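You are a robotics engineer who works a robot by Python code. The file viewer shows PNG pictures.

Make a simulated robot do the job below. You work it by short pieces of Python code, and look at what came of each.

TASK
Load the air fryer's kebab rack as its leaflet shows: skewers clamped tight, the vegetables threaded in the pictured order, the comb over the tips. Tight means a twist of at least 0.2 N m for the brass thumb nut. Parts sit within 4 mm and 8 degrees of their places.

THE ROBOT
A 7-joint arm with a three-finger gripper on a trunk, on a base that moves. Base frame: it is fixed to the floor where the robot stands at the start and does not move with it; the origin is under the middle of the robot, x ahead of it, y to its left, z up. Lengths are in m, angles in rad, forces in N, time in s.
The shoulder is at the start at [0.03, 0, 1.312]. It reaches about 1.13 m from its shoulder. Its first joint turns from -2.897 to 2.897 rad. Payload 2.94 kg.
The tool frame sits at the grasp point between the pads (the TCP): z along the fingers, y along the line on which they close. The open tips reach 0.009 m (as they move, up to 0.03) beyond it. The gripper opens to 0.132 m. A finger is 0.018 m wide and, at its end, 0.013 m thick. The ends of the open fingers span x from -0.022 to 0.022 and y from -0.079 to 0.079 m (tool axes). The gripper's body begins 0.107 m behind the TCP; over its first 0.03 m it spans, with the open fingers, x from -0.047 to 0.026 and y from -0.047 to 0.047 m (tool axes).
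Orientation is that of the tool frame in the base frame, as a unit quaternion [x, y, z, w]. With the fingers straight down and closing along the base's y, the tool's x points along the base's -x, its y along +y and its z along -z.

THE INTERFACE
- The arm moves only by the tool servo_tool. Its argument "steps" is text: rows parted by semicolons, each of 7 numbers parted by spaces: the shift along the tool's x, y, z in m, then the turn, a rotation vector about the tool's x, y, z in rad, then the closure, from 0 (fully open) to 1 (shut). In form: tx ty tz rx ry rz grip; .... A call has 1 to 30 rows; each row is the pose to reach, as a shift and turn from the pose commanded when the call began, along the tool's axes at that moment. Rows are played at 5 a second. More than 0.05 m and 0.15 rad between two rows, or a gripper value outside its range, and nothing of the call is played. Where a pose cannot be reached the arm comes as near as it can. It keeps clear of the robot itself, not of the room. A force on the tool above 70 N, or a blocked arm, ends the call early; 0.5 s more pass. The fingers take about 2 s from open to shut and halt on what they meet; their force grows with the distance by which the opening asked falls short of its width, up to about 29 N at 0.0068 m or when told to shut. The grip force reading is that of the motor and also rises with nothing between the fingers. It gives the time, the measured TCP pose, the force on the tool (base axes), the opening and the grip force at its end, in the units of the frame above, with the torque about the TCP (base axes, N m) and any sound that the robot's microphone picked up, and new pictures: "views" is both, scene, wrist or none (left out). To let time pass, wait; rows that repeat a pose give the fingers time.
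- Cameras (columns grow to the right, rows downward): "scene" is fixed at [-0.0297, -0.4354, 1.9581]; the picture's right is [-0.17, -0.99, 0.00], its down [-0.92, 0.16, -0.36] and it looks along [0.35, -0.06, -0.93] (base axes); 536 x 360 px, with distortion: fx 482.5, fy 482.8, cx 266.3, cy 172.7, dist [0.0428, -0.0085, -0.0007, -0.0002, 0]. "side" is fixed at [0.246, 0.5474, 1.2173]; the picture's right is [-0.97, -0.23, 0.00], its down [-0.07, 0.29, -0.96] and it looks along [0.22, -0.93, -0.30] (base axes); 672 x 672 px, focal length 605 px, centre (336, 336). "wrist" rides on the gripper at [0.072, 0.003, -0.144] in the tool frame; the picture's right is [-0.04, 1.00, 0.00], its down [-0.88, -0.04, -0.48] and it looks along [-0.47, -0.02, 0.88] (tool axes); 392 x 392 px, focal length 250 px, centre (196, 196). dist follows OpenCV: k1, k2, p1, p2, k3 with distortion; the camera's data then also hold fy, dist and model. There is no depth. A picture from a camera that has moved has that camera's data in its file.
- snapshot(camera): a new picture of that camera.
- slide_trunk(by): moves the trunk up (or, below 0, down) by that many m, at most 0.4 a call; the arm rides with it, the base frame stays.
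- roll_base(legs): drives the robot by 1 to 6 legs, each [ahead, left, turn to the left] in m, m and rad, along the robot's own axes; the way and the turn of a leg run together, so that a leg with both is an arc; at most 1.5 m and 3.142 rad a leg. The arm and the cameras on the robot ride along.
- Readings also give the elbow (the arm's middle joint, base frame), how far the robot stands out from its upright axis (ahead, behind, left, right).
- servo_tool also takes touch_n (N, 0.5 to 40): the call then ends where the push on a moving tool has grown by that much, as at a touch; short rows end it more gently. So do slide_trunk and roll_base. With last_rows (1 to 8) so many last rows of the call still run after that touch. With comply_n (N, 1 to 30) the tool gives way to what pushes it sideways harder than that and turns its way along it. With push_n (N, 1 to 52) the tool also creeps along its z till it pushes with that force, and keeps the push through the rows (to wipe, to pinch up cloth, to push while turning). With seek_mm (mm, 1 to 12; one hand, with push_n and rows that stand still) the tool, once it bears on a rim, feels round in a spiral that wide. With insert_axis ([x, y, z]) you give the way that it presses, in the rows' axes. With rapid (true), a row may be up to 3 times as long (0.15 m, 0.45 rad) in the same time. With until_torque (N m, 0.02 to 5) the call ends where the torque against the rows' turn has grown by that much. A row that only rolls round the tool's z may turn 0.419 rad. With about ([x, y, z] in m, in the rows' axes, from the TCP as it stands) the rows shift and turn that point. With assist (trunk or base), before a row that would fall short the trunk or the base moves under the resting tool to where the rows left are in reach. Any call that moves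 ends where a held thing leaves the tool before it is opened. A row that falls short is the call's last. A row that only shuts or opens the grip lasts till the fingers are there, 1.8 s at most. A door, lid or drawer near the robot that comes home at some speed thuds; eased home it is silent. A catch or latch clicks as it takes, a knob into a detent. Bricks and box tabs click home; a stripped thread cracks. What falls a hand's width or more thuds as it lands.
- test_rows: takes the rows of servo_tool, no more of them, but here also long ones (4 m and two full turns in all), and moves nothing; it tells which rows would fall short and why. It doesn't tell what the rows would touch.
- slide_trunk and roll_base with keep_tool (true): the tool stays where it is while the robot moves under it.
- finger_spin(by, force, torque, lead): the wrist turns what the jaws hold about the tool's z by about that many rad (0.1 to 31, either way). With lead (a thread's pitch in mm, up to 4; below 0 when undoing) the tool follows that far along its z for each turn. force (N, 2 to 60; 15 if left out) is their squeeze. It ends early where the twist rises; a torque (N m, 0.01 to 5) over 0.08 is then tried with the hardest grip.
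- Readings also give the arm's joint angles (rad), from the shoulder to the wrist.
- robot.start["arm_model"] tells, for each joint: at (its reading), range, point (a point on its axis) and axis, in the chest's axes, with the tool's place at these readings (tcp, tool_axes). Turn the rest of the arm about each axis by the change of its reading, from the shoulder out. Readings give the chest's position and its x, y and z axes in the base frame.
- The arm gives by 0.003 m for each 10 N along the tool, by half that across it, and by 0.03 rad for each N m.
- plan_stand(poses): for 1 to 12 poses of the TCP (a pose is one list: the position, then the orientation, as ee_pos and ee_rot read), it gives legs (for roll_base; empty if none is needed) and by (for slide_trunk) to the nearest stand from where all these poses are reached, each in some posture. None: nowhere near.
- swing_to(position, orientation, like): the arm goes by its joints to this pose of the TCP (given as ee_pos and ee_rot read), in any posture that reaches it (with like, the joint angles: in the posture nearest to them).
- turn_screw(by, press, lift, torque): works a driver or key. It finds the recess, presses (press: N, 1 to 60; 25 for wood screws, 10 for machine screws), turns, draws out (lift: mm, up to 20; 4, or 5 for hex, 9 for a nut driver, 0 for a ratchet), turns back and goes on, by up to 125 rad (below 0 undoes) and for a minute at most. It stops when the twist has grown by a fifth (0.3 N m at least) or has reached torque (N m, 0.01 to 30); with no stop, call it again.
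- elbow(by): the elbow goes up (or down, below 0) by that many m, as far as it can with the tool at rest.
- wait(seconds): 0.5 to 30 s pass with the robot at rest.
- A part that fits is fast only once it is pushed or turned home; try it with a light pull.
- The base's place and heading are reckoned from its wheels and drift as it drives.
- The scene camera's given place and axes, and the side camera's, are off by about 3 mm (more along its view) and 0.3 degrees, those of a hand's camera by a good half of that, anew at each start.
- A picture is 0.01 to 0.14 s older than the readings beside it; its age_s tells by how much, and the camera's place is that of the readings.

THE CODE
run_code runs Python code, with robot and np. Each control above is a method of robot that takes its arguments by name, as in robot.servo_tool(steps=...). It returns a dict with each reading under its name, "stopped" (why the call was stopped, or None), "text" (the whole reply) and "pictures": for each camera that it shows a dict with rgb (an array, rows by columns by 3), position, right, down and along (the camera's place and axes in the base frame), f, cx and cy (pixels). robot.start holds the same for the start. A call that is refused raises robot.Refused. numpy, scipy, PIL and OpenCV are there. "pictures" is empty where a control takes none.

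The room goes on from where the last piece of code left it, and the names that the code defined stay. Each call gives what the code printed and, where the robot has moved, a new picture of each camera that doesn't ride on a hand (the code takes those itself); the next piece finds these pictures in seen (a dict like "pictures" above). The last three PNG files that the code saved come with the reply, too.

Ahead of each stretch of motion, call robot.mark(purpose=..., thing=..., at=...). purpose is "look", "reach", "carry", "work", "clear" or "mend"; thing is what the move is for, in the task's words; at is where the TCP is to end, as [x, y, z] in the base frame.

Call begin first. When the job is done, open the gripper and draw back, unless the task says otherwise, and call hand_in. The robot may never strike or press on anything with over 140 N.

Request:
begin()

```text
The code runs in /workdir/runs/start0.
time_s: 0.0
ee_pos: [0.0278, -0.511, 1.1038]
ee_rot: [0.0, 1.0, 0.001, 0.0]
force: [0.0, 0.6, -0.4]
ft_torque: [0.02, -0.01, 0.02]
width: 0.1323
grasp_force: 0.0
joint angles: [1.578, 0.206, 0.49, 1.789, 0.0, 0.654, -1.578]
elbow: [0.0296, -0.2217, 1.6745]
trunk travel left (down, up): [-0.376, 0.164]
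robot x, y, heading: [0.0004, 0.0013, -0.002]
stands out: [0.27, 0.27, 0.27, 0.598]
chest position: [-0.0003, -0.0035, 1.3099]
chest axes: [[1.0, 0.0, -0.0005], [0.0, 1.0, 0.0029], [0.0005, -0.0029, 1.0]]
at 0 s; pictures: scene, side
```

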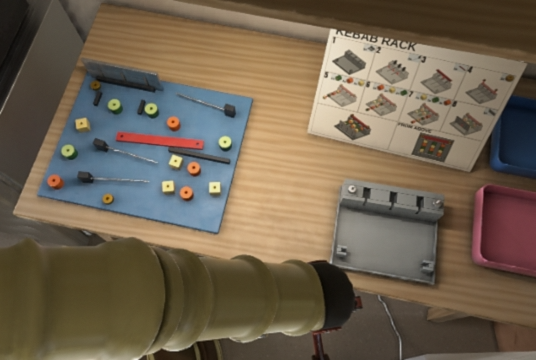

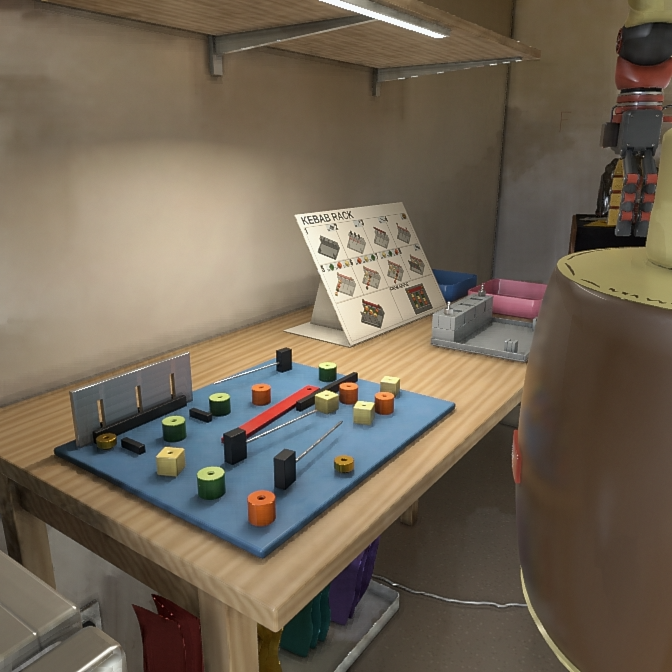

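```python
import numpy as np, cv2
from PIL import Image
S=robot.start
print({k:v for k,v in S.items() if k not in('pictures','text')})
for k,p in S['pictures'].items():
    print(k,{a:b for a,b in p.items() if a!='rgb'},p['rgb'].shape)
def crop(img,box,s,name):
    x0,y0,x1,y1=box
    im=Image.fromarray(img[y0:y1,x0:x1]).resize((int((x1-x0)*s),int((y1-y0)*s)),Image.LANCZOS); im.save(name)
crop(S['pictures']['scene']['rgb'],(300,20,536,180),5,'a.png')
crop(S['pictures']['side']['rgb'],(280,190,460,360),6,'b.png')
w=robot.snapshot(camera='wrist')
print(w.keys())
p=w['pictures']['wrist']
print({a:b for a,b in p.items() if a!='rgb'})
crop(p['rgb'],(0,0,392,392),2,'c.png')
```

```text
{'stopped': None, 'time_s': 0.0, 'ee_pos': [0.0278, -0.511, 1.1038], 'ee_rot': [0.0, 1.0, 0.001, 0.0], 'force': [0.0, 0.6, -0.4], 'ft_torque': [0.02, -0.01, 0.02], 'width': 0.1323, 'grasp_force': 0.0, 'joint angles': [1.578, 0.206, 0.49, 1.789, 0.0, 0.654, -1.578], 'elbow': [0.0296, -0.2217, 1.6745], 'trunk travel left (down, up)': [-0.376, 0.164], 'robot x, y, heading': [0.0004, 0.0013, -0.002], 'stands out': [0.27, 0.27, 0.27, 0.598], 'chest position': [-0.0003, -0.0035, 1.3099], 'chest axes': [[1.0, 0.0, -0.0005], [0.0, 1.0, 0.0029], [0.0005, -0.0029, 1.0]], 'arm_model': {'at': [1.57795, 0.20665, 0.49009, 1.78914, -0.00017, 0.6538, -1.57795], 'range': [[-2.86234, 2.86234], [-1.46608, 2.05949], [-0.45379, 1.65806], [0.03491, 2.56563], [-2.86234, 2.86234], [-2.00713, 2.00713], [-3.00197, 3.00197]], 'point': [[0.0295, 0.0033, -0.1769], [0.0294, 0.0038, 0.0011], [0.0289, -0.0414, 0.2201], [0.0276, -0.2163, 0.3654], [0.0268, -0.33, 0.2864], [0.0257, -0.5019, 0.0644], [0.0257, -0.5022, -0.0056]], 'axis': [[0.0005, -0.0029, -1.0], [1.0, -0.0072, 0.0005], [1.0, -0.0072, 0.0005], [1.0, -0.0072, 0.0005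], [-0.004, -0.6121, -0.7908], [1.0, -0.0071, 0.0004], [0.0004, -0.0049, -1.0]], 'slides': [False, False, False, False, False, False, False], 'tcp': [0.0258, -0.5032, -0.2036], 'tool_axes': [[-1.0, -0.0001, -0.0004], [-0.0001, 1.0, -0.0049], [0.0004, -0.0049, -1.0]]}}
scene {'position': array([-0.0297, -0.4354,  1.9581]), 'right': array([-0.1661, -0.9861,  0.    ]), 'down': array([-0.9213,  0.1552, -0.3566]), 'along': array([ 0.3516, -0.0592, -0.9343]), 'f': 482.5, 'cx': 266.3, 'cy': 172.7, 'fy': 482.8, 'dist': array([ 0.0428, -0.0085, -0.0007, -0.0002,  0.    ]), 'model': 'radial', 'age_s': 0.029} (360, 536, 3)
wrist {'position': array([-0.0454, -0.5087,  1.2468]), 'right': array([ 0.0432,  0.9991, -0.001 ]), 'down': array([ 0.8796, -0.0376,  0.4743]), 'along': array([ 0.4739, -0.0213, -0.8804]), 'f': 249.5, 'cx': 196.0, 'cy': 196.0, 'age_s': 0.04} (392, 392, 3)
side {'position': array([0.246 , 0.5474, 1.2173]), 'right': array([-0.9731, -0.2305,  0.    ]), 'down': array([-0.0682,  0.2879, -0.9552]), 'along': array([ 0.2202, -0.9295, -0.2959]), 'f': 605.2, 'cx': 336.0, 'cy': 336.0, 'age_s': 0.047} (672, 672, 3)
dict_keys(['stopped', 'text', 'taken', 'pictures'])
{'position': array([-0.0454, -0.5087,  1.2468]), 'right': array([ 0.0432,  0.9991, -0.001 ]), 'down': array([ 0.8796, -0.0376,  0.4743]), 'along': array([ 0.4739, -0.0213, -0.8804]), 'f': 249.5, 'cx': 196.0, 'cy': 196.0, 'age_s': 0.04}
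at 0 s; pictures: a.png, b.png, c.png
```

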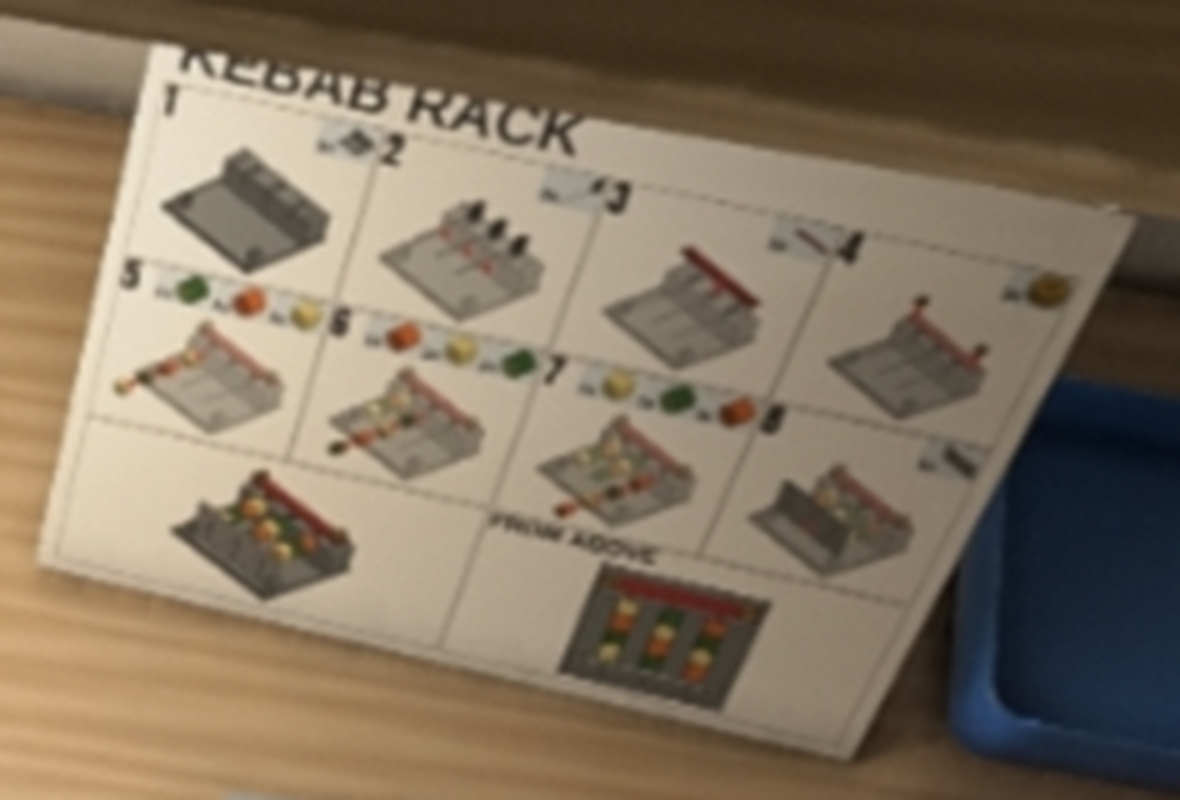

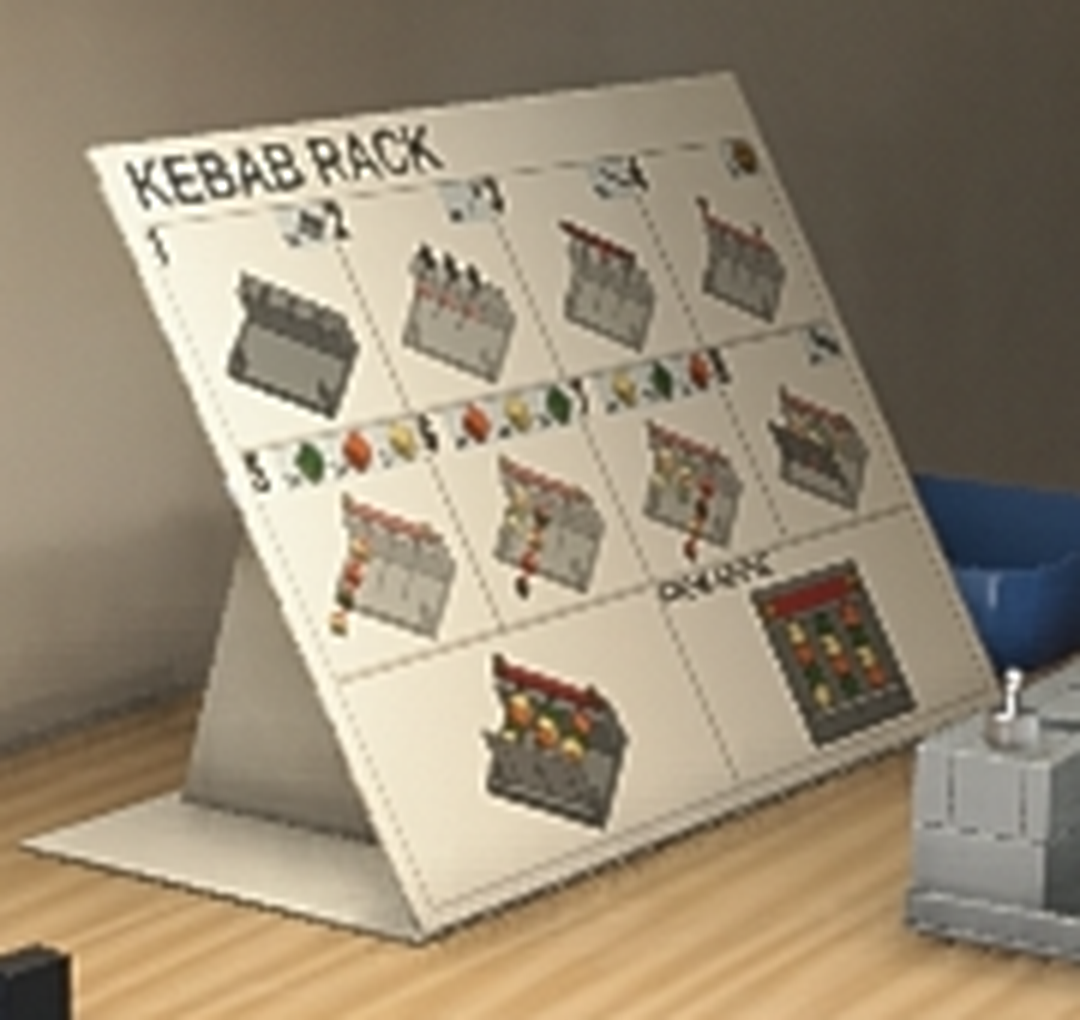

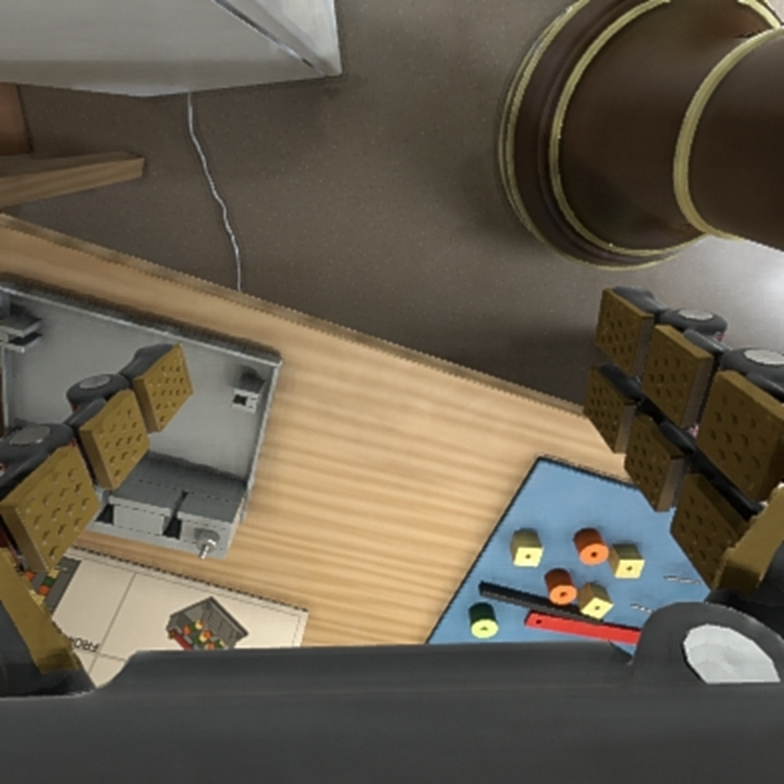

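```python
P0={k:v for k,v in S['pictures'].items()}
crop(P0['scene']['rgb'],(30,50,270,245),5,'a.png')
crop(P0['side']['rgb'],(40,330,470,570),3,'b.png')
crop(P0['scene']['rgb'],(320,165,460,295),8,'c.png')
```

```text
at 0 s; pictures: a.png, b.png, c.png
```

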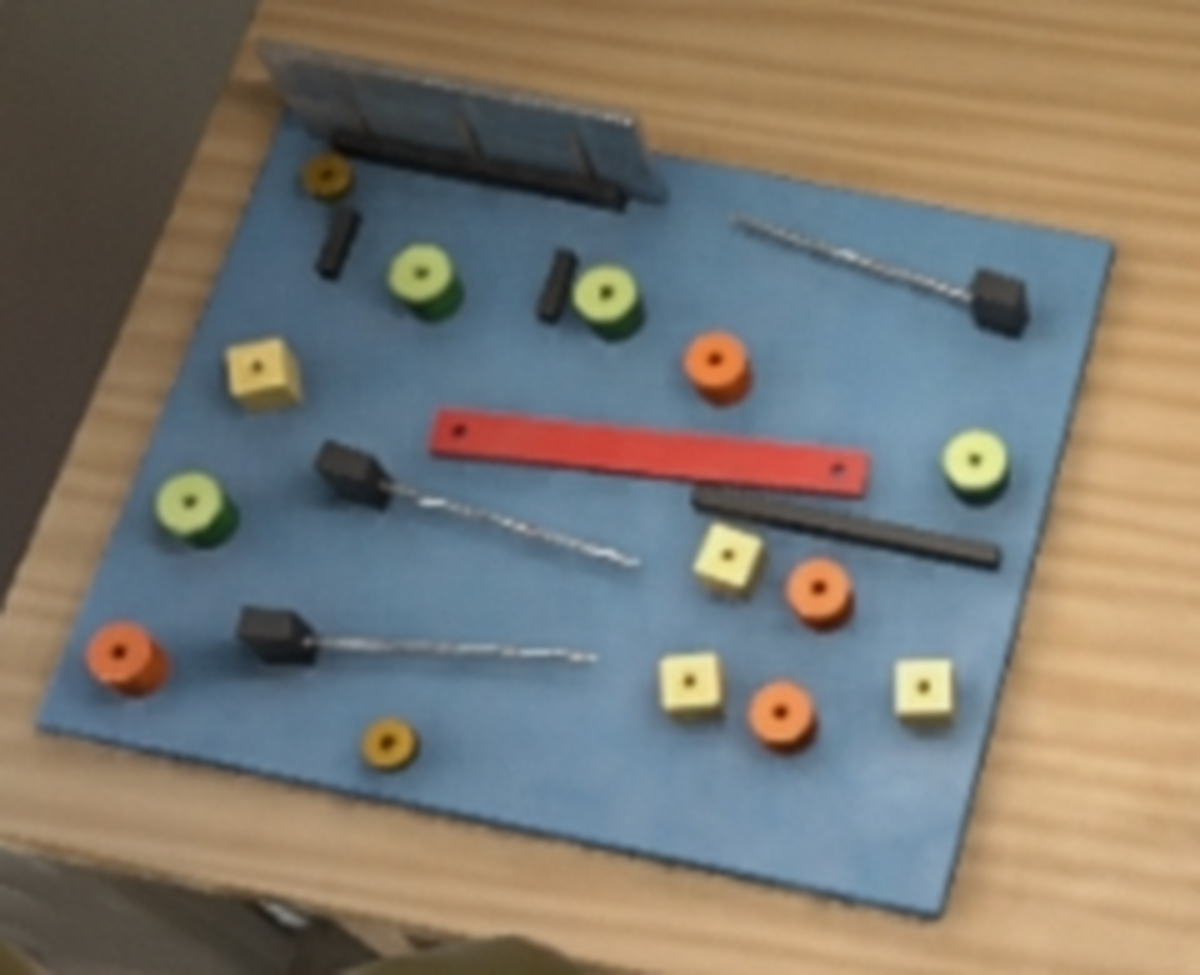

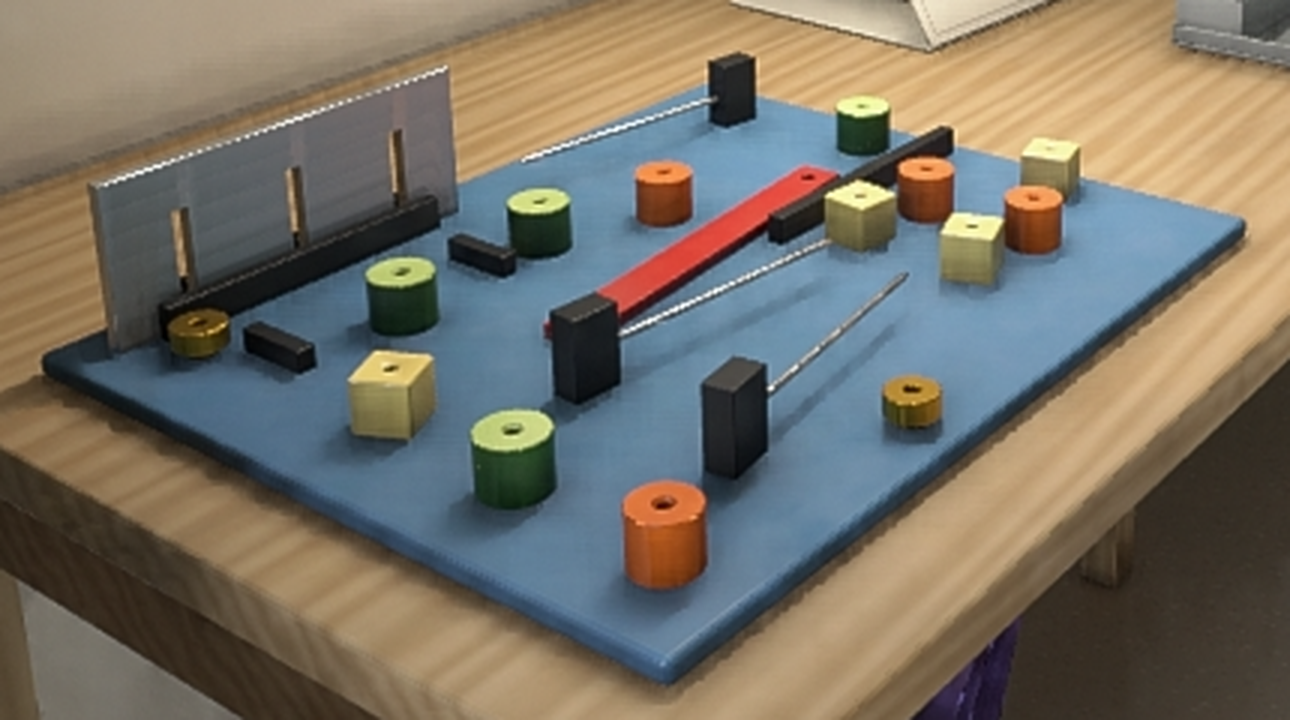

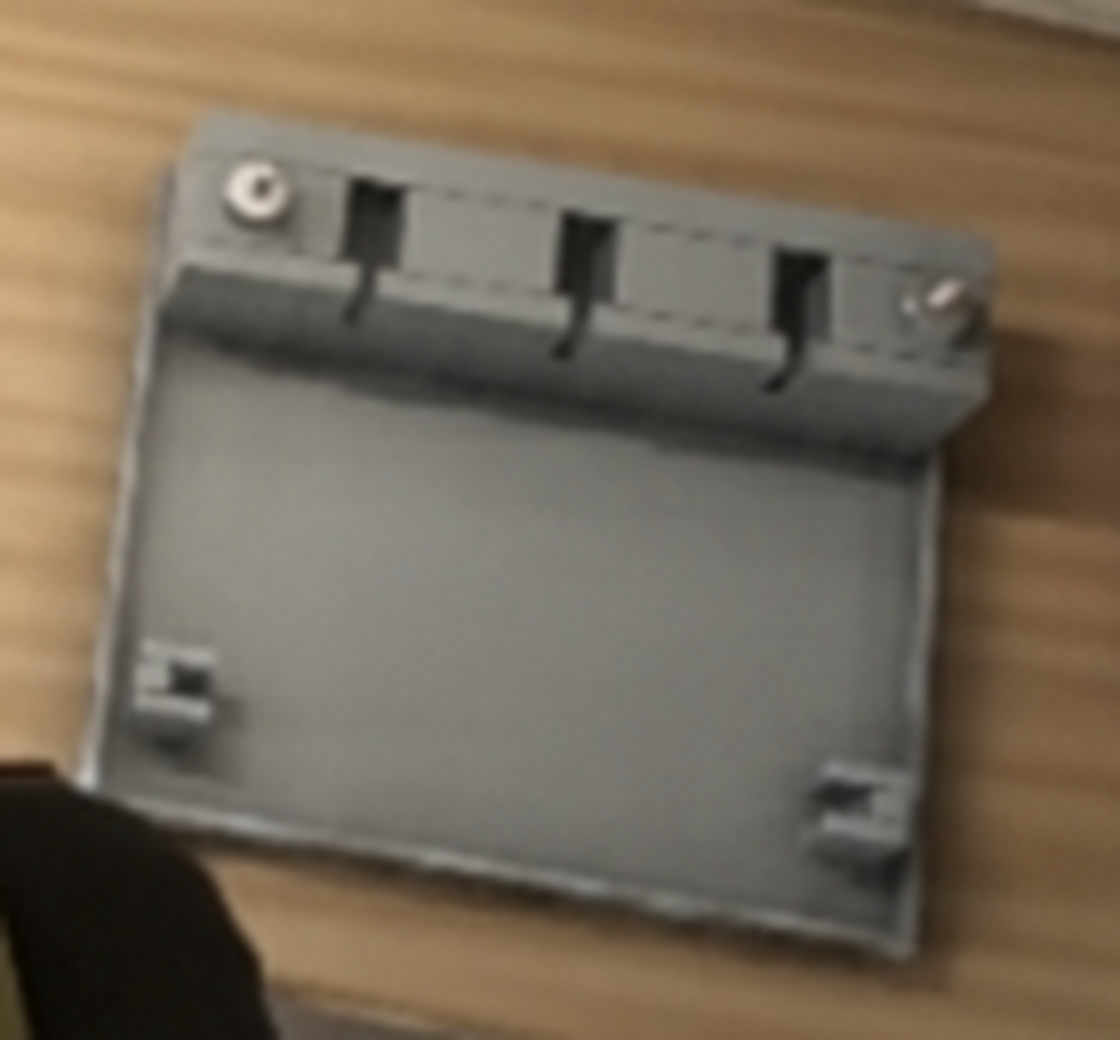

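```python
from scipy.spatial.transform import Rotation as Rot, Slerp
def camR(p): return np.array([p['right'],p['down'],p['along']],float)
def Kof(p): return np.array([[p['f'],0,p['cx']],[0,p.get('fy',p['f']),p['cy']],[0,0,1.]])
def ray(p,uv):
    uv=np.array(uv,float).reshape(1,1,2)
    n=cv2.undistortPoints(uv,Kof(p),np.array(p.get('dist',np.zeros(5)),float)).ravel()
    d=camR(p).T@np.array([n[0],n[1],1.]); return np.array(p['position'],float),d/np.linalg.norm(d)
def proj(p,X):
    X=np.atleast_2d(np.array(X,float)); c=(X-np.array(p['position']))@camR(p).T
    uv,_=cv2.projectPoints(c.reshape(-1,1,3),np.zeros(3),np.zeros(3),Kof(p),np.array(p.get('dist',np.zeros(5)),float))
    return uv.reshape(-1,2)
def onz(p,uv,z):
    o,d=ray(p,uv); return o+d*(z-o[2])/d[2]
def tri(obs):
    A=np.zeros((3,3));b=np.zeros(3);L=[]
    for p,uv in obs:
        o,d=ray(p,uv);M=np.eye(3)-np.outer(d,d);A+=M;b+=M@o;L.append((o,M))
    X=np.linalg.solve(A,b); return X,[float(np.linalg.norm(M@(X-o))) for o,M in L]
np.set_printoptions(precision=4,suppress=True,linewidth=160)
def un(uv,box,s): return ((uv[0]+.5)/s+box[0]-.5,(uv[1]+.5)/s+box[1]-.5)
sc,sd=P0['scene'],P0['side']
A=lambda u,v:un((u,v),(30,50),5)
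B=lambda u,v:un((u,v),(40,330),3)
pairs={'o_nearleft':((119,653),(664,503)),'g_left':((190,502),(513,430)),'y_left':((257,367),(391,369)),'g_2':((421,273),(402,272)),'g_3':((606,292),(540,199)),'o_2':((715,359),(664,169)),'g_4':((975,460),(863,104)),
'y_2':((728,555),(860,195)),'o_3':((819,588),(926,165)),'y_3':((689,681),(972,226)),'o_4':((781,712),(1033,195)),'y_4':((923,687),(1050,148)),'nut1':((387,743),(912,388)),'nut2':((326,175),(199,322)),
'barhole_R':((838,469),(808,177)),'mat_nl':((38,722),(668,660)),'mat_nr':((940,912),(1245,222)),'combTL':((260,45),(93,187)),'combTR':((633,121),(447,67)),'tip1':((598,658),(906,274)),'tip3':((733,219),(523,160))}
T0={}
for k,(a,b) in pairs.items():
    X,e=tri([(sc,A(*a)),(sd,B(*b))]);T0[k]=X;print(k,X,np.round(e,4))
```

```text
o_nearleft [0.4552 0.0056 0.8542] [0.0031 0.0031]
g_left [ 0.53   -0.0294  0.8543] [0.0032 0.0032]
y_left [ 0.6002 -0.0639  0.8539] [0.0034 0.0034]
g_2 [ 0.6399 -0.1487  0.855 ] [0.0031 0.0031]
g_3 [ 0.6124 -0.2417  0.8563] [0.0027 0.0027]
o_2 [ 0.5647 -0.2931  0.857 ] [0.0027 0.0027]
g_4 [ 0.4872 -0.4159  0.8567] [0.0027 0.0027]
y_2 [ 0.4571 -0.2887  0.8546] [0.0025 0.0025]
o_3 [ 0.4315 -0.3312  0.8569] [0.0027 0.0027]
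y_3 [ 0.3941 -0.2637  0.8546] [0.0021 0.0021]
o_4 [ 0.3705 -0.306   0.8561] [0.0022 0.0022]
y_4 [ 0.372  -0.3749  0.8556] [0.0022 0.0022]
nut1 [ 0.3909 -0.1161  0.8444] [0.0025 0.0025]
nut2 [ 0.714  -0.0998  0.8443] [0.004 0.004]
barhole_R [ 0.5017 -0.3463  0.8377] [0.0019 0.0019]
mat_nl [0.437  0.0553 0.8267] [0.0028 0.0028]
mat_nr [ 0.2664 -0.3669  0.8265] [0.0007 0.0007]
combTL [ 0.7516 -0.0902  0.9098] [0.0039 0.0039]
combTR [ 0.6747 -0.2728  0.9117] [0.0029 0.0029]
tip1 [ 0.4171 -0.2197  0.8462] [0.0026 0.0026]
tip3 [ 0.6513 -0.3089  0.8473] [0.004 0.004]
at 0 s; pictures: none, as the robot has not moved
```

```python
crop(sd['rgb'],(420,270,560,380),8,'a.png')
crop(sd['rgb'],(0,0,672,300),2,'b.png')
crop(P0['wrist']['rgb'],(0,130,160,310),6,'c.png')
C=lambda u,v:un((u,v),(320,165),8)
for k,uv in dict(studL=(258,188),studR=(940,298),p1=(377,222),p2=(588,255),p3=(800,293),nl=(85,785),nr=(910,950),sockL=(180,680),sockR=(855,800)).items():
    print(k,[onz(sc,C(*uv),z) for z in (0.825,0.85,0.885)])
```

```text
studL [array([ 0.3213, -0.7096,  0.825 ]), array([ 0.3135, -0.7035,  0.85  ]), array([ 0.3027, -0.6951,  0.885 ])]
studR [array([ 0.2522, -0.9062,  0.825 ]), array([ 0.246 , -0.8958,  0.85  ]), array([ 0.2373, -0.8813,  0.885 ])]
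p1 [array([ 0.3044, -0.7432,  0.825 ]), array([ 0.297 , -0.7364,  0.85  ]), array([ 0.2867, -0.7269,  0.885 ])]
p2 [array([ 0.2832, -0.8044,  0.825 ]), array([ 0.2763, -0.7962,  0.85  ]), array([ 0.2667, -0.7848,  0.885 ])]
p3 [array([ 0.2607, -0.8648,  0.825 ]), array([ 0.2543, -0.8553,  0.85  ]), array([ 0.2453, -0.8421,  0.885 ])]
nl [array([ 0.1495, -0.6173,  0.825 ]), array([ 0.1455, -0.6133,  0.85  ]), array([ 0.14  , -0.6077,  0.885 ])]
nr [array([ 0.0648, -0.8404,  0.825 ]), array([ 0.0627, -0.8315,  0.85  ]), array([ 0.0598, -0.819 ,  0.885 ])]
sockL [array([ 0.1751, -0.6516,  0.825 ]), array([ 0.1706, -0.6468,  0.85  ]), array([ 0.1643, -0.6402,  0.885 ])]
sockR [array([ 0.1087, -0.8373,  0.825 ]), array([ 0.1057, -0.8284,  0.85  ]), array([ 0.1014, -0.816 ,  0.885 ])]
at 0 s; pictures: a.png, b.png, c.png
```

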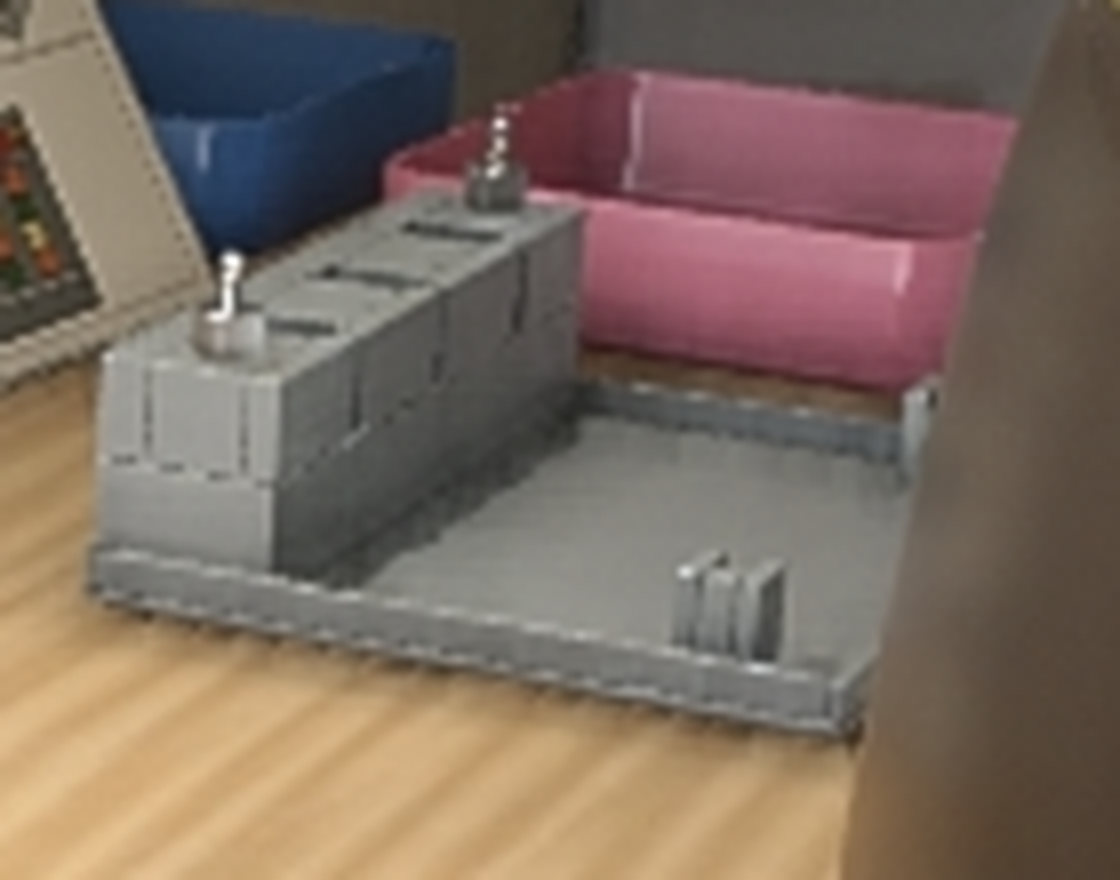

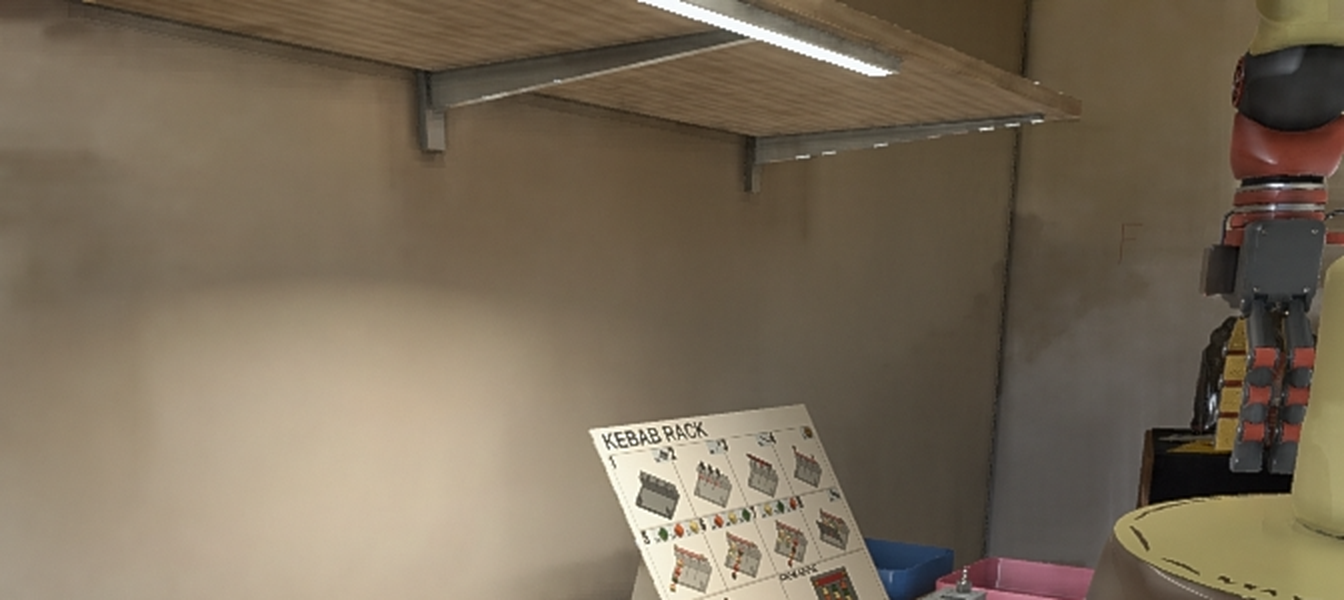

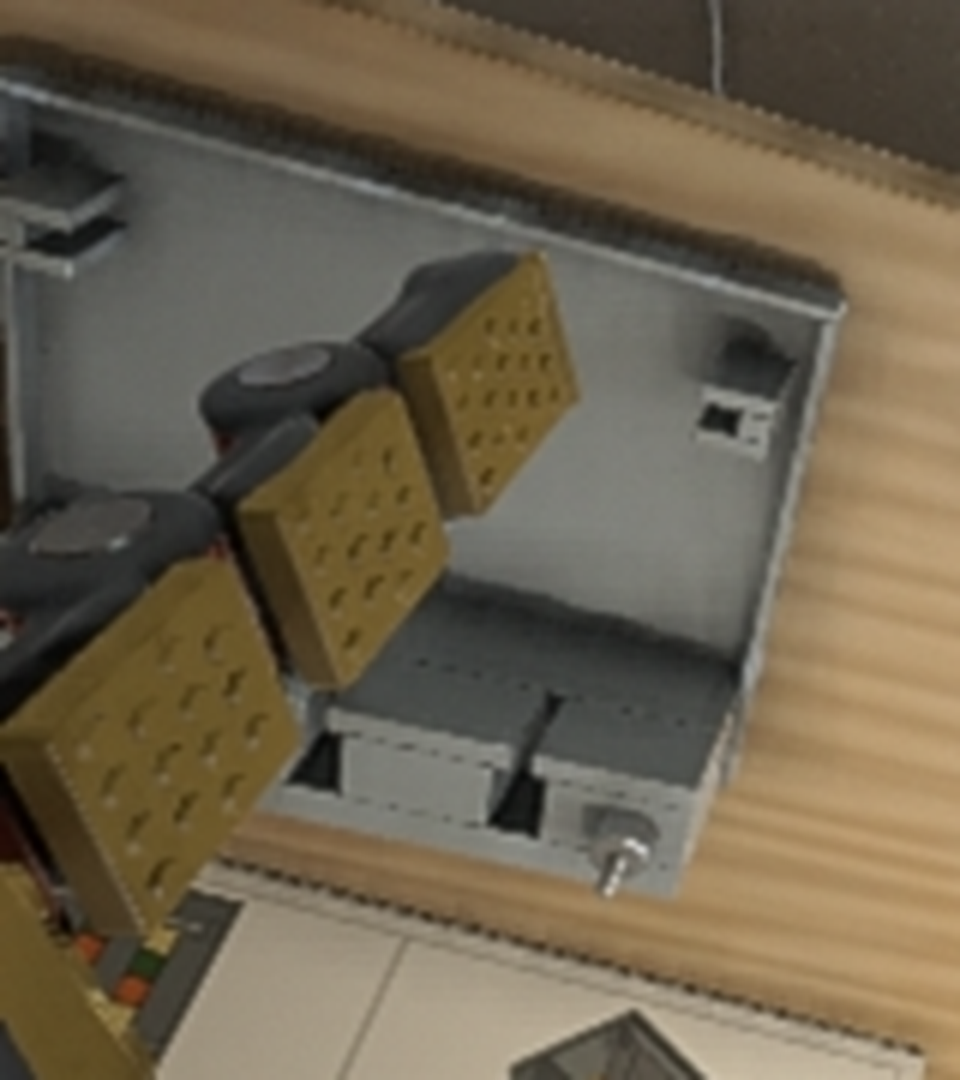

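```python
Image.fromarray(cv2.convertScaleAbs(sc['rgb'],alpha=1.6)).resize((536*2,360*2),Image.LANCZOS).save('a.png')
D=lambda u,v:un((u,v),(420,270),8)
W=lambda u,v:un((u,v),(0,130),6)
wr=P0['wrist']
print('studL top',tri([(sc,C(262,186)),(sd,D(232,256)),(wr,W(608,890))]))
print('studR top',tri([(sc,C(955,285)),(sd,D(503,108))]))
print('block frontL top',tri([(sc,C(182,262)),(sd,D(282,380)),(wr,W(697,793))]))
print('block backL top',tri([(sc,C(208,112)),(sd,D(105,352)),(wr,W(678,897))]))
print('tray nl top',tri([(sc,C(85,783)),(sd,D(835,682)),(wr,W(840,308))]))
print('sockL',tri([(sc,C(178,680)),(sd,D(728,568)),(wr,W(735,422))]))
# leaflet corners
print('leaf TL',tri([(sc,un((150,45),(300,20),5)),(sd,un((100,180),(280,190),6))]))
print('leaf TR',tri([(sc,un((1133,215),(300,20),5)),(sd,un((735,72),(280,190),6))]))
print('leaf BL',tri([(sc,un((38,565),(300,20),5)),(sd,un((420,940),(280,190),6))]))
print('leaf BR',onz(sc,un((853,758),(300,20),5),0.825))
print('table edge',onz(sc,(14,212),0.822),onz(sc,(536,322),0.822),onz(sc,(100,5),0.822))
# shelf front edge: intersection of two planes
def plane(p,a,b):
    o,d1=ray(p,a);_,d2=ray(p,b);n=np.cross(d1,d2);n/=np.linalg.norm(n);return o,n
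o2,n2=plane(sd,(410,0),(540,51))
for uv in [(332,29),(420,43),(520,62)]:
    o,d=ray(sc,uv);t=(o2-o)@n2/(d@n2);print('shelf',o+t*d)
```

```text
studL top (array([ 0.2969, -0.694 ,  0.9139]), [0.0050967577916094286, 0.003172413649594231, 0.004674198892086757])
studR top (array([ 0.2324, -0.8726,  0.9187]), [0.0005458490695789263, 0.0005458490695789457])
block frontL top (array([ 0.2837, -0.6717,  0.8877]), [0.004191135696345121, 0.00112415144603503, 0.004387356501481008])
block backL top (array([ 0.3291, -0.6885,  0.8874]), [0.003317851657223534, 0.002029152742336097, 0.0030956172286586313])
tray nl top (array([ 0.146 , -0.6185,  0.8333]), [0.003647650420899185, 0.0017141756148027478, 0.004496011335626607])
sockL (array([ 0.1708, -0.6493,  0.8519]), [0.003383544864107987, 0.0018051863952996978, 0.003425567555035724])
leaf TL (array([ 0.6203, -0.6855,  1.0726]), [0.0040512018517246924, 0.004051201851724929])
leaf TR (array([ 0.451 , -1.0676,  1.0847]), [0.0003257356077823558, 0.00032573560778227715])
leaf BL (array([ 0.4936, -0.6311,  0.8208]), [0.002574323398200623, 0.002574323398200569])
leaf BR [ 0.3159 -1.0103  0.825 ]
table edge [0.3987 0.111  0.822 ] [-0.0524 -1.0399  0.822 ] [ 0.9849 -0.1221  0.822 ]
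shelf [ 0.3472 -0.5849  1.4392]
shelf [ 0.3065 -0.69    1.4401]
shelf [ 0.2582 -0.8038  1.4393]
at 0 s; pictures: a.png
```

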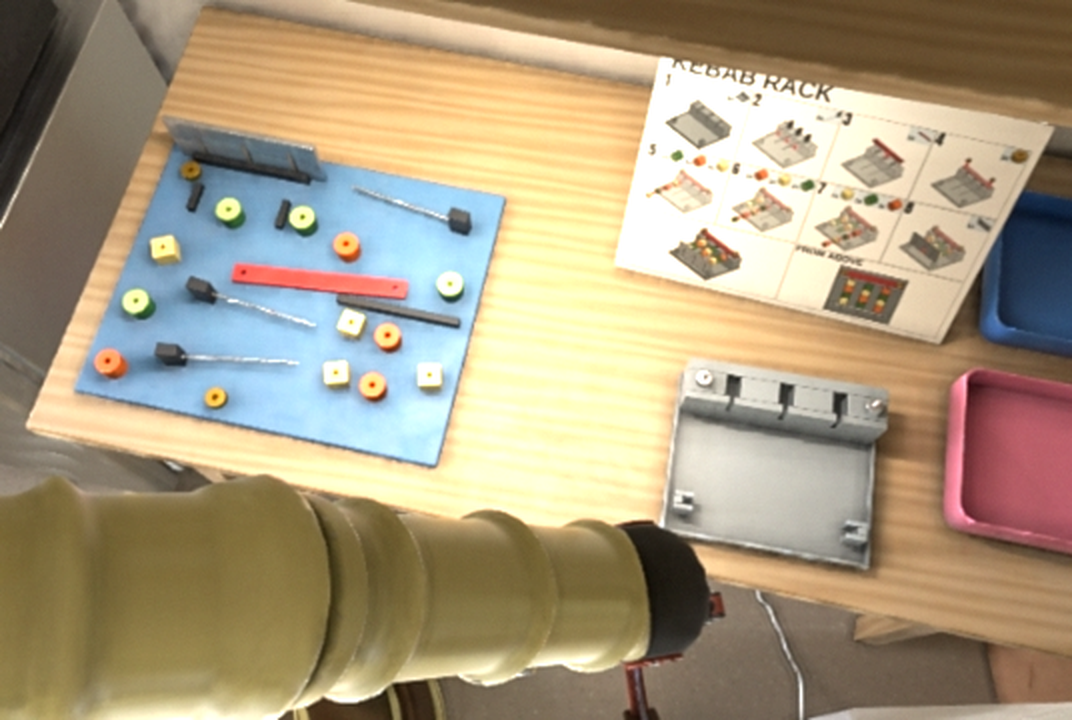

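```python
th=np.radians(-21.4); Nn=np.array([np.cos(th),np.sin(th),0]); Tt=np.array([-np.sin(th),np.cos(th),0]); Zz=np.array([0,0,1.])
def nt(X): X=np.array(X); return np.array([X@Nn,X@Tt,X[2]])
def ntw(n,t,z): return n*Nn+t*Tt+z*Zz
for k,uv in dict(cab_corner=(170,37),cab2=(80,48),cab3=(0,42),cable1=(95,50),cable2=(120,140),leg=(70,83),base_edge=(250,75),base_edge2=(310,133)).items():
    print(k,nt(onz(wr,uv,0.0)))
print('cab top line',[nt(onz(sc,(480,355),z)) for z in (0,0.4,0.8)])
AM=S['arm_model']
q0=np.array(AM['at']);JP=np.array(AM['point']);JA=np.array(AM['axis']);JA/=np.linalg.norm(JA,axis=1)[:,None];QR=np.array(AM['range'])
TA=np.array(AM['tool_axes']).T
def fk(q,cp,cR):
    R=np.eye(3);t=np.zeros(3);pts=[];axs=[]
    for i in range(7):
        pts.append(R@JP[i]+t);axs.append(R@JA[i])
        Ri=Rot.from_rotvec(JA[i]*(q[i]-q0[i])).as_matrix()
        t=t+R@(JP[i]-Ri@JP[i]);R=R@Ri
    p=R@np.array(AM['tcp'])+t
    return cp+cR@p,cR@R@TA,np.array(pts)@cR.T+cp,np.array(axs)@cR.T
cp0=np.array(S['chest position']);cR0=np.array(S['chest axes']).T
print(fk(q0,cp0,cR0)[:3])
def ik(p,R,q,cp,cR,it=200):
    q=np.array(q,float)
    for i in range(it):
        pp,RR,pts,axs=fk(q,cp,cR)
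        e=np.r_[p-pp,0.3*Rot.from_matrix(R@RR.T).as_rotvec()]
        if np.linalg.norm(e)<1e-5:break
        J=np.vstack([np.cross(axs,pp-pts).T,0.3*axs.T])
        dq=J.T@np.linalg.solve(J@J.T+1e-4*np.eye(6),e)
        dq*=min(1,0.2/np.abs(dq).max())
        q=np.clip(q+dq,QR[:,0],QR[:,1])
    return q,np.linalg.norm(e)
def Rxz(x,z):
    z=np.array(z,float);z/=np.linalg.norm(z);x=np.array(x,float);x=x-z*(x@z);x/=np.linalg.norm(x);return np.array([x,np.cross(z,x),z]).T
def shelfclear(pts,tcp):
    # distance of link axes from the shelf region n>0.53,z>1.41
    ch=list(pts[1:])+[tcp];m=9
    for a,b in zip(ch[:-1],ch[1:]):
        for s in np.linspace(0,1,12):
            v=nt(a+(b-a)*s);m=min(m,np.hypot(max(0,0.53-v[0]),max(0,1.42-v[2])))
    return m
for k,v in T0.items():print(k,nt(v))
for dz in (-0.15,-0.25,-0.32):
  cp=cp0+ntw(0,-0.15,dz);print('dz',dz)
  for nm,p,R,qq in [('comb',ntw(0.73,0.09,0.98),Rxz(-Tt,-Zz),[0,.5,.5,1,0,1,1]),('sk3',ntw(0.73,-0.19,0.96),Rxz(Tt,-Zz),[0,.5,.5,1,0,1,-1]),('studR',ntw(0.535,-0.728,0.98),Rxz(-Nn,-Zz),[1,.5,.5,1,0,1,-1]),('near',ntw(0.46,-0.10,0.86),Rxz(-Nn,-Zz),[0.3,.2,.5,1.8,0,1,0]),
    ('thrL',ntw(0.34,-0.572,0.876),Rxz(Zz,Nn),[1.8,.2,.5,1.8,1.5,1.5,0]),('thrL2',ntw(0.34,-0.572,0.876),Rxz(Zz,Nn),[1.8,.2,.5,1.8,-1.5,1.5,0])]:
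    q,e=ik(p,R,qq,cp,cR0);f=fk(q,cp,cR0);print(nm,np.round(q,2),round(e,4),'elbow',nt(f[2][3]),'shelf',round(shelfclear(f[2],f[0]),3))
```

```text
cab_corner [ 0.0929 -0.6248  0.    ]
cab2 [ 0.257  -0.9801  0.    ]
cab3 [ 0.3452 -1.3054  0.    ]
cable1 [ 0.2435 -0.918   0.    ]
cable2 [ 0.5994 -0.742  -0.    ]
leg [ 0.4117 -1.0074  0.    ]
base_edge [ 0.1153 -0.2442  0.    ]
base_edge2 [0.2562 0.1492 0.    ]
cab top line [array([ 0.3101, -1.1987,  0.    ]), array([ 0.2735, -1.0388,  0.4   ]), array([ 0.237, -0.879,  0.8  ])]
(array([ 0.0254, -0.5061,  1.1048]), array([[-1.    , -0.0001, -0.0001],
       [-0.0001,  1.    , -0.002 ],
       [ 0.0001, -0.002 , -1.    ]]), array([[ 0.0291,  0.0003,  1.133 ],
       [ 0.0291,  0.0003,  1.311 ],
       [ 0.0287, -0.0455,  1.5299],
       [ 0.0275, -0.2209,  1.6747],
       [ 0.0266, -0.3343,  1.5953],
       [ 0.0254, -0.5056,  1.3728],
       [ 0.0254, -0.5057,  1.3028]]))
o_nearleft [0.4218 0.1713 0.8542]
g_left [0.5042 0.166  0.8543]
y_left [0.5821 0.1595 0.8539]
g_2 [0.6501 0.095  0.855 ]
g_3 [ 0.6584 -0.0016  0.8563]
o_2 [ 0.6327 -0.0669  0.857 ]
g_4 [ 0.6054 -0.2094  0.8567]
y_2 [ 0.5309 -0.102   0.8546]
o_3 [ 0.5226 -0.1509  0.8569]
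y_3 [ 0.4632 -0.1017  0.8546]
o_4 [ 0.4566 -0.1497  0.8561]
y_4 [ 0.4831 -0.2133  0.8556]
nut1 [0.4064 0.0345 0.8444]
nut2 [0.7012 0.1676 0.8443]
barhole_R [ 0.5935 -0.1393  0.8377]
mat_nl [0.3867 0.2109 0.8267]
mat_nr [ 0.3819 -0.2444  0.8265]
combTL [0.7327 0.1903 0.9098]
combTR [ 0.7277 -0.0078  0.9117]
tip1 [ 0.4685 -0.0524  0.8462]
tip3 [ 0.7192 -0.05    0.8473]
dz -0.15
comb [ 0.06  0.64  0.49  0.92 -0.    1.1  -1.26] 0.0 elbow [ 0.3626 -0.0297  1.3991] shelf 0.058
sk3 [ 0.45  0.54  0.57  1.03 -0.    1.    1.5 ] 0.0 elbow [ 0.3604 -0.1632  1.4146] shelf 0.055
studR [ 1.23  0.78  0.4   0.78 -0.    1.18 -0.86] 0.0 elbow [ 0.2753 -0.4269  1.3667] shelf 0.143
near [ 0.28  0.19  0.68  1.89 -0.    0.39  0.09] 0.0 elbow [ 0.2652 -0.1176  1.4939] shelf 0.176
thrL [1.84 0.8  0.72 1.61 1.67 1.57 0.02] 0.0 elbow [ 0.0669 -0.5228  1.2879] shelf 0.482
thrL2 [ 2.42 -0.2   1.14  2.57 -2.86  1.55 -0.75] 0.8779 elbow [-0.0474 -0.2826  1.4778] shelf 0.485
dz -0.25
comb [ 0.06  0.59  0.41  0.89 -0.    1.26 -1.26] 0.0 elbow [ 0.3442 -0.0357  1.3345] shelf 0.099
sk3 [ 0.45  0.47  0.49  1.01 -0.    1.16  1.5 ] 0.0 elbow [ 0.3355 -0.1614  1.3533] shelf 0.097
studR [ 1.23  0.74  0.31  0.74 -0.    1.34 -0.86] 0.0 elbow [ 0.2661 -0.4163  1.3   ] shelf 0.161
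near [ 0.28  0.03  0.57  1.94 -0.    0.6   0.09] 0.0 elbow [ 0.1938 -0.124   1.4453] shelf 0.222
thrL [1.84 0.57 0.68 1.78 1.67 1.56 0.12] 0.0 elbow [ 0.0628 -0.4829  1.2811] shelf 0.487
thrL2 [-1.3  -0.64  1.66  2.57 -1.57  1.47  1.56] 0.5168 elbow [ 0.019  -0.0615  1.3225] shelf 0.519
dz -0.32
comb [ 0.06  0.58  0.34  0.83 -0.    1.39 -1.26] 0.0 elbow [ 0.3367 -0.0382  1.2806] shelf 0.132
sk3 [ 0.45  0.45  0.42  0.97 -0.    1.29  1.5 ] 0.0 elbow [ 0.323  -0.1605  1.3026] shelf 0.129
studR [ 1.23  0.76  0.23  0.67 -0.    1.48 -0.86] 0.0 elbow [ 0.264  -0.4138  1.2422] shelf 0.17
near [ 0.28 -0.05  0.49  1.94 -0.    0.76  0.09] 0.0 elbow [ 0.147  -0.1283  1.3989] shelf 0.252
thrL [1.84 0.42 0.63 1.87 1.67 1.55 0.22] 0.0 elbow [ 0.0586 -0.4432  1.2702] shelf 0.495
thrL2 [ 2.86 -1.47  1.66  2.57 -2.86  2.01  0.85] 1.0074 elbow [ 0.1373 -0.0547  1.2258] shelf 0.438
at 0 s; pictures: none, as the robot has not moved
```

```python
crop(cv2.convertScaleAbs(wr['rgb'],alpha=1.3),(0,0,240,130),5,'a.png')
crop(cv2.convertScaleAbs(sc['rgb'],alpha=1.8),(300,270,536,360),5,'b.png')
crop(cv2.convertScaleAbs(sd['rgb'],alpha=1.8),(336,0,672,672),1.5,'c.png')
```

```text
at 0 s; pictures: a.png, b.png, c.png
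```

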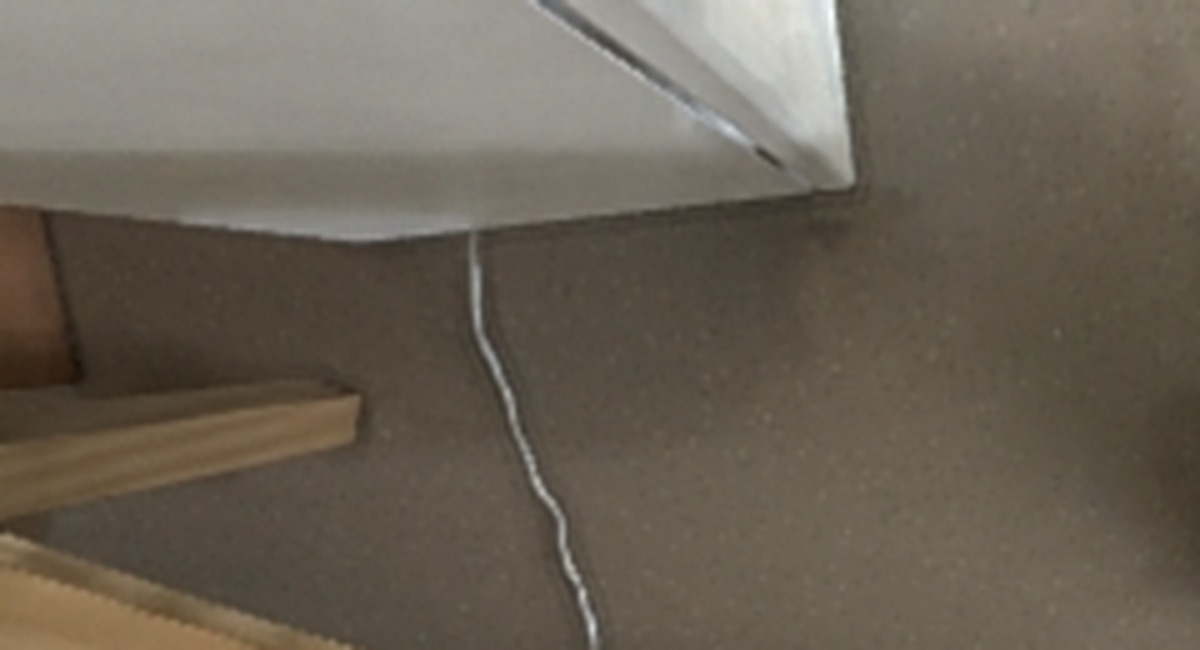

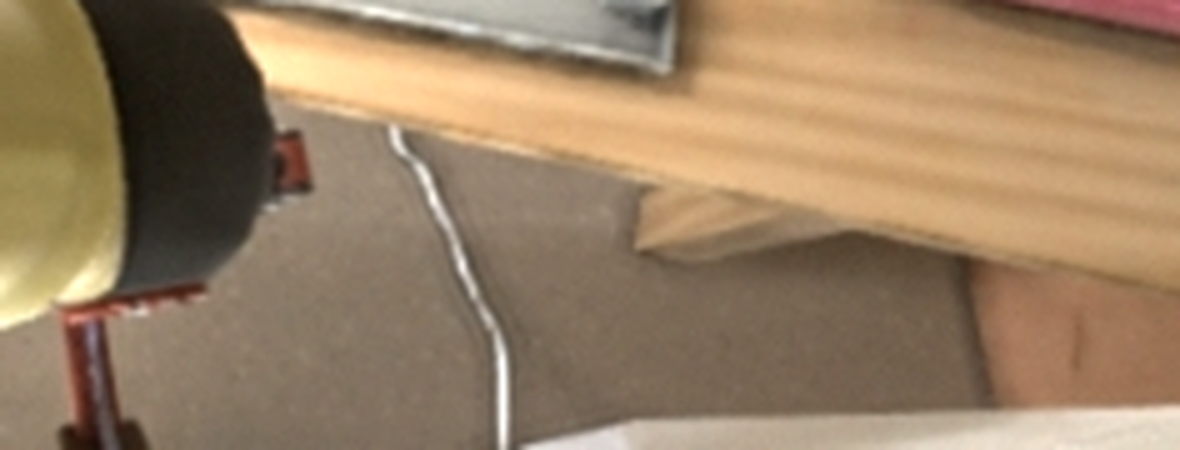

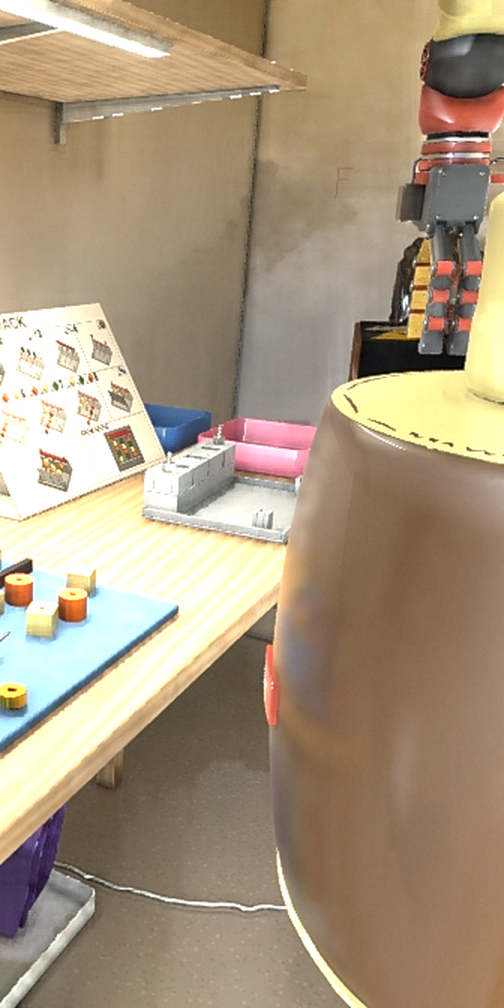

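```python
c1=onz(wr,un((855,185),(0,0),5),0);c2=onz(wr,un((365,240),(0,0),5),0);c3=onz(wr,un((835,0),(0,0),5),0)
print(c1,c2,c3,onz(sc,un((630,420),(300,270),5),0))
for z in (0,0.6,0.7,0.8,0.9,1.0,1.2,1.5,1.7):
    print(z,'side',proj(sd,[c1+[0,0,z],c2+[0,0,z]]).round(0).tolist(),'scene',proj(sc,[c1+[0,0,z],c2+[0,0,z]]).round(0).tolist(),'wrist',proj(wr,[c1+[0,0,z],c2+[0,0,z]]).round(0).tolist())
crop(cv2.convertScaleAbs(sd['rgb'],alpha=1.6),(552,0,672,300),4,'a.png')
```

```text
[-0.1428 -0.613   0.    ] [-0.1212 -1.0378  0.    ] [-0.2678 -0.6175  0.    ] [-0.1121 -1.0304  0.    ]
0 side [[625.0, 718.0], [586.0, 589.0]] scene [[319.0, 382.0], [428.0, 356.0]] wrist [[171.0, 37.0], [73.0, 48.0]]
0.6 side [[668.0, 481.0], [614.0, 397.0]] scene [[342.0, 393.0], [500.0, 355.0]] wrist [[145.0, 12.0], [-47.0, 34.0]]
0.7 side [[677.0, 435.0], [619.0, 361.0]] scene [[349.0, 396.0], [519.0, 355.0]] wrist [[134.0, 1.0], [-94.0, 29.0]]
0.8 side [[686.0, 385.0], [625.0, 323.0]] scene [[356.0, 399.0], [542.0, 355.0]] wrist [[119.0, -14.0], [-164.0, 21.0]]
0.9 side [[696.0, 334.0], [630.0, 284.0]] scene [[365.0, 403.0], [568.0, 355.0]] wrist [[93.0, -39.0], [-276.0, 8.0]]
1.0 side [[706.0, 279.0], [636.0, 243.0]] scene [[375.0, 408.0], [600.0, 355.0]] wrist [[40.0, -90.0], [-493.0, -16.0]]
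1.2 side [[728.0, 160.0], [649.0, 156.0]] scene [[406.0, 422.0], [691.0, 355.0]] wrist [[10062.0, 9661.0], [-7821.0, -844.0]]
1.5 side [[766.0, -48.0], [670.0, 12.0]] scene [[506.0, 469.0], [982.0, 353.0]] wrist [[298.0, 160.0], [732.0, 122.0]]
1.7 side [[796.0, -211.0], [686.0, -96.0]] scene [[727.0, 573.0], [1383.0, 323.0]] wrist [[257.0, 121.0], [509.0, 97.0]]
at 0 s; pictures: a.png
```

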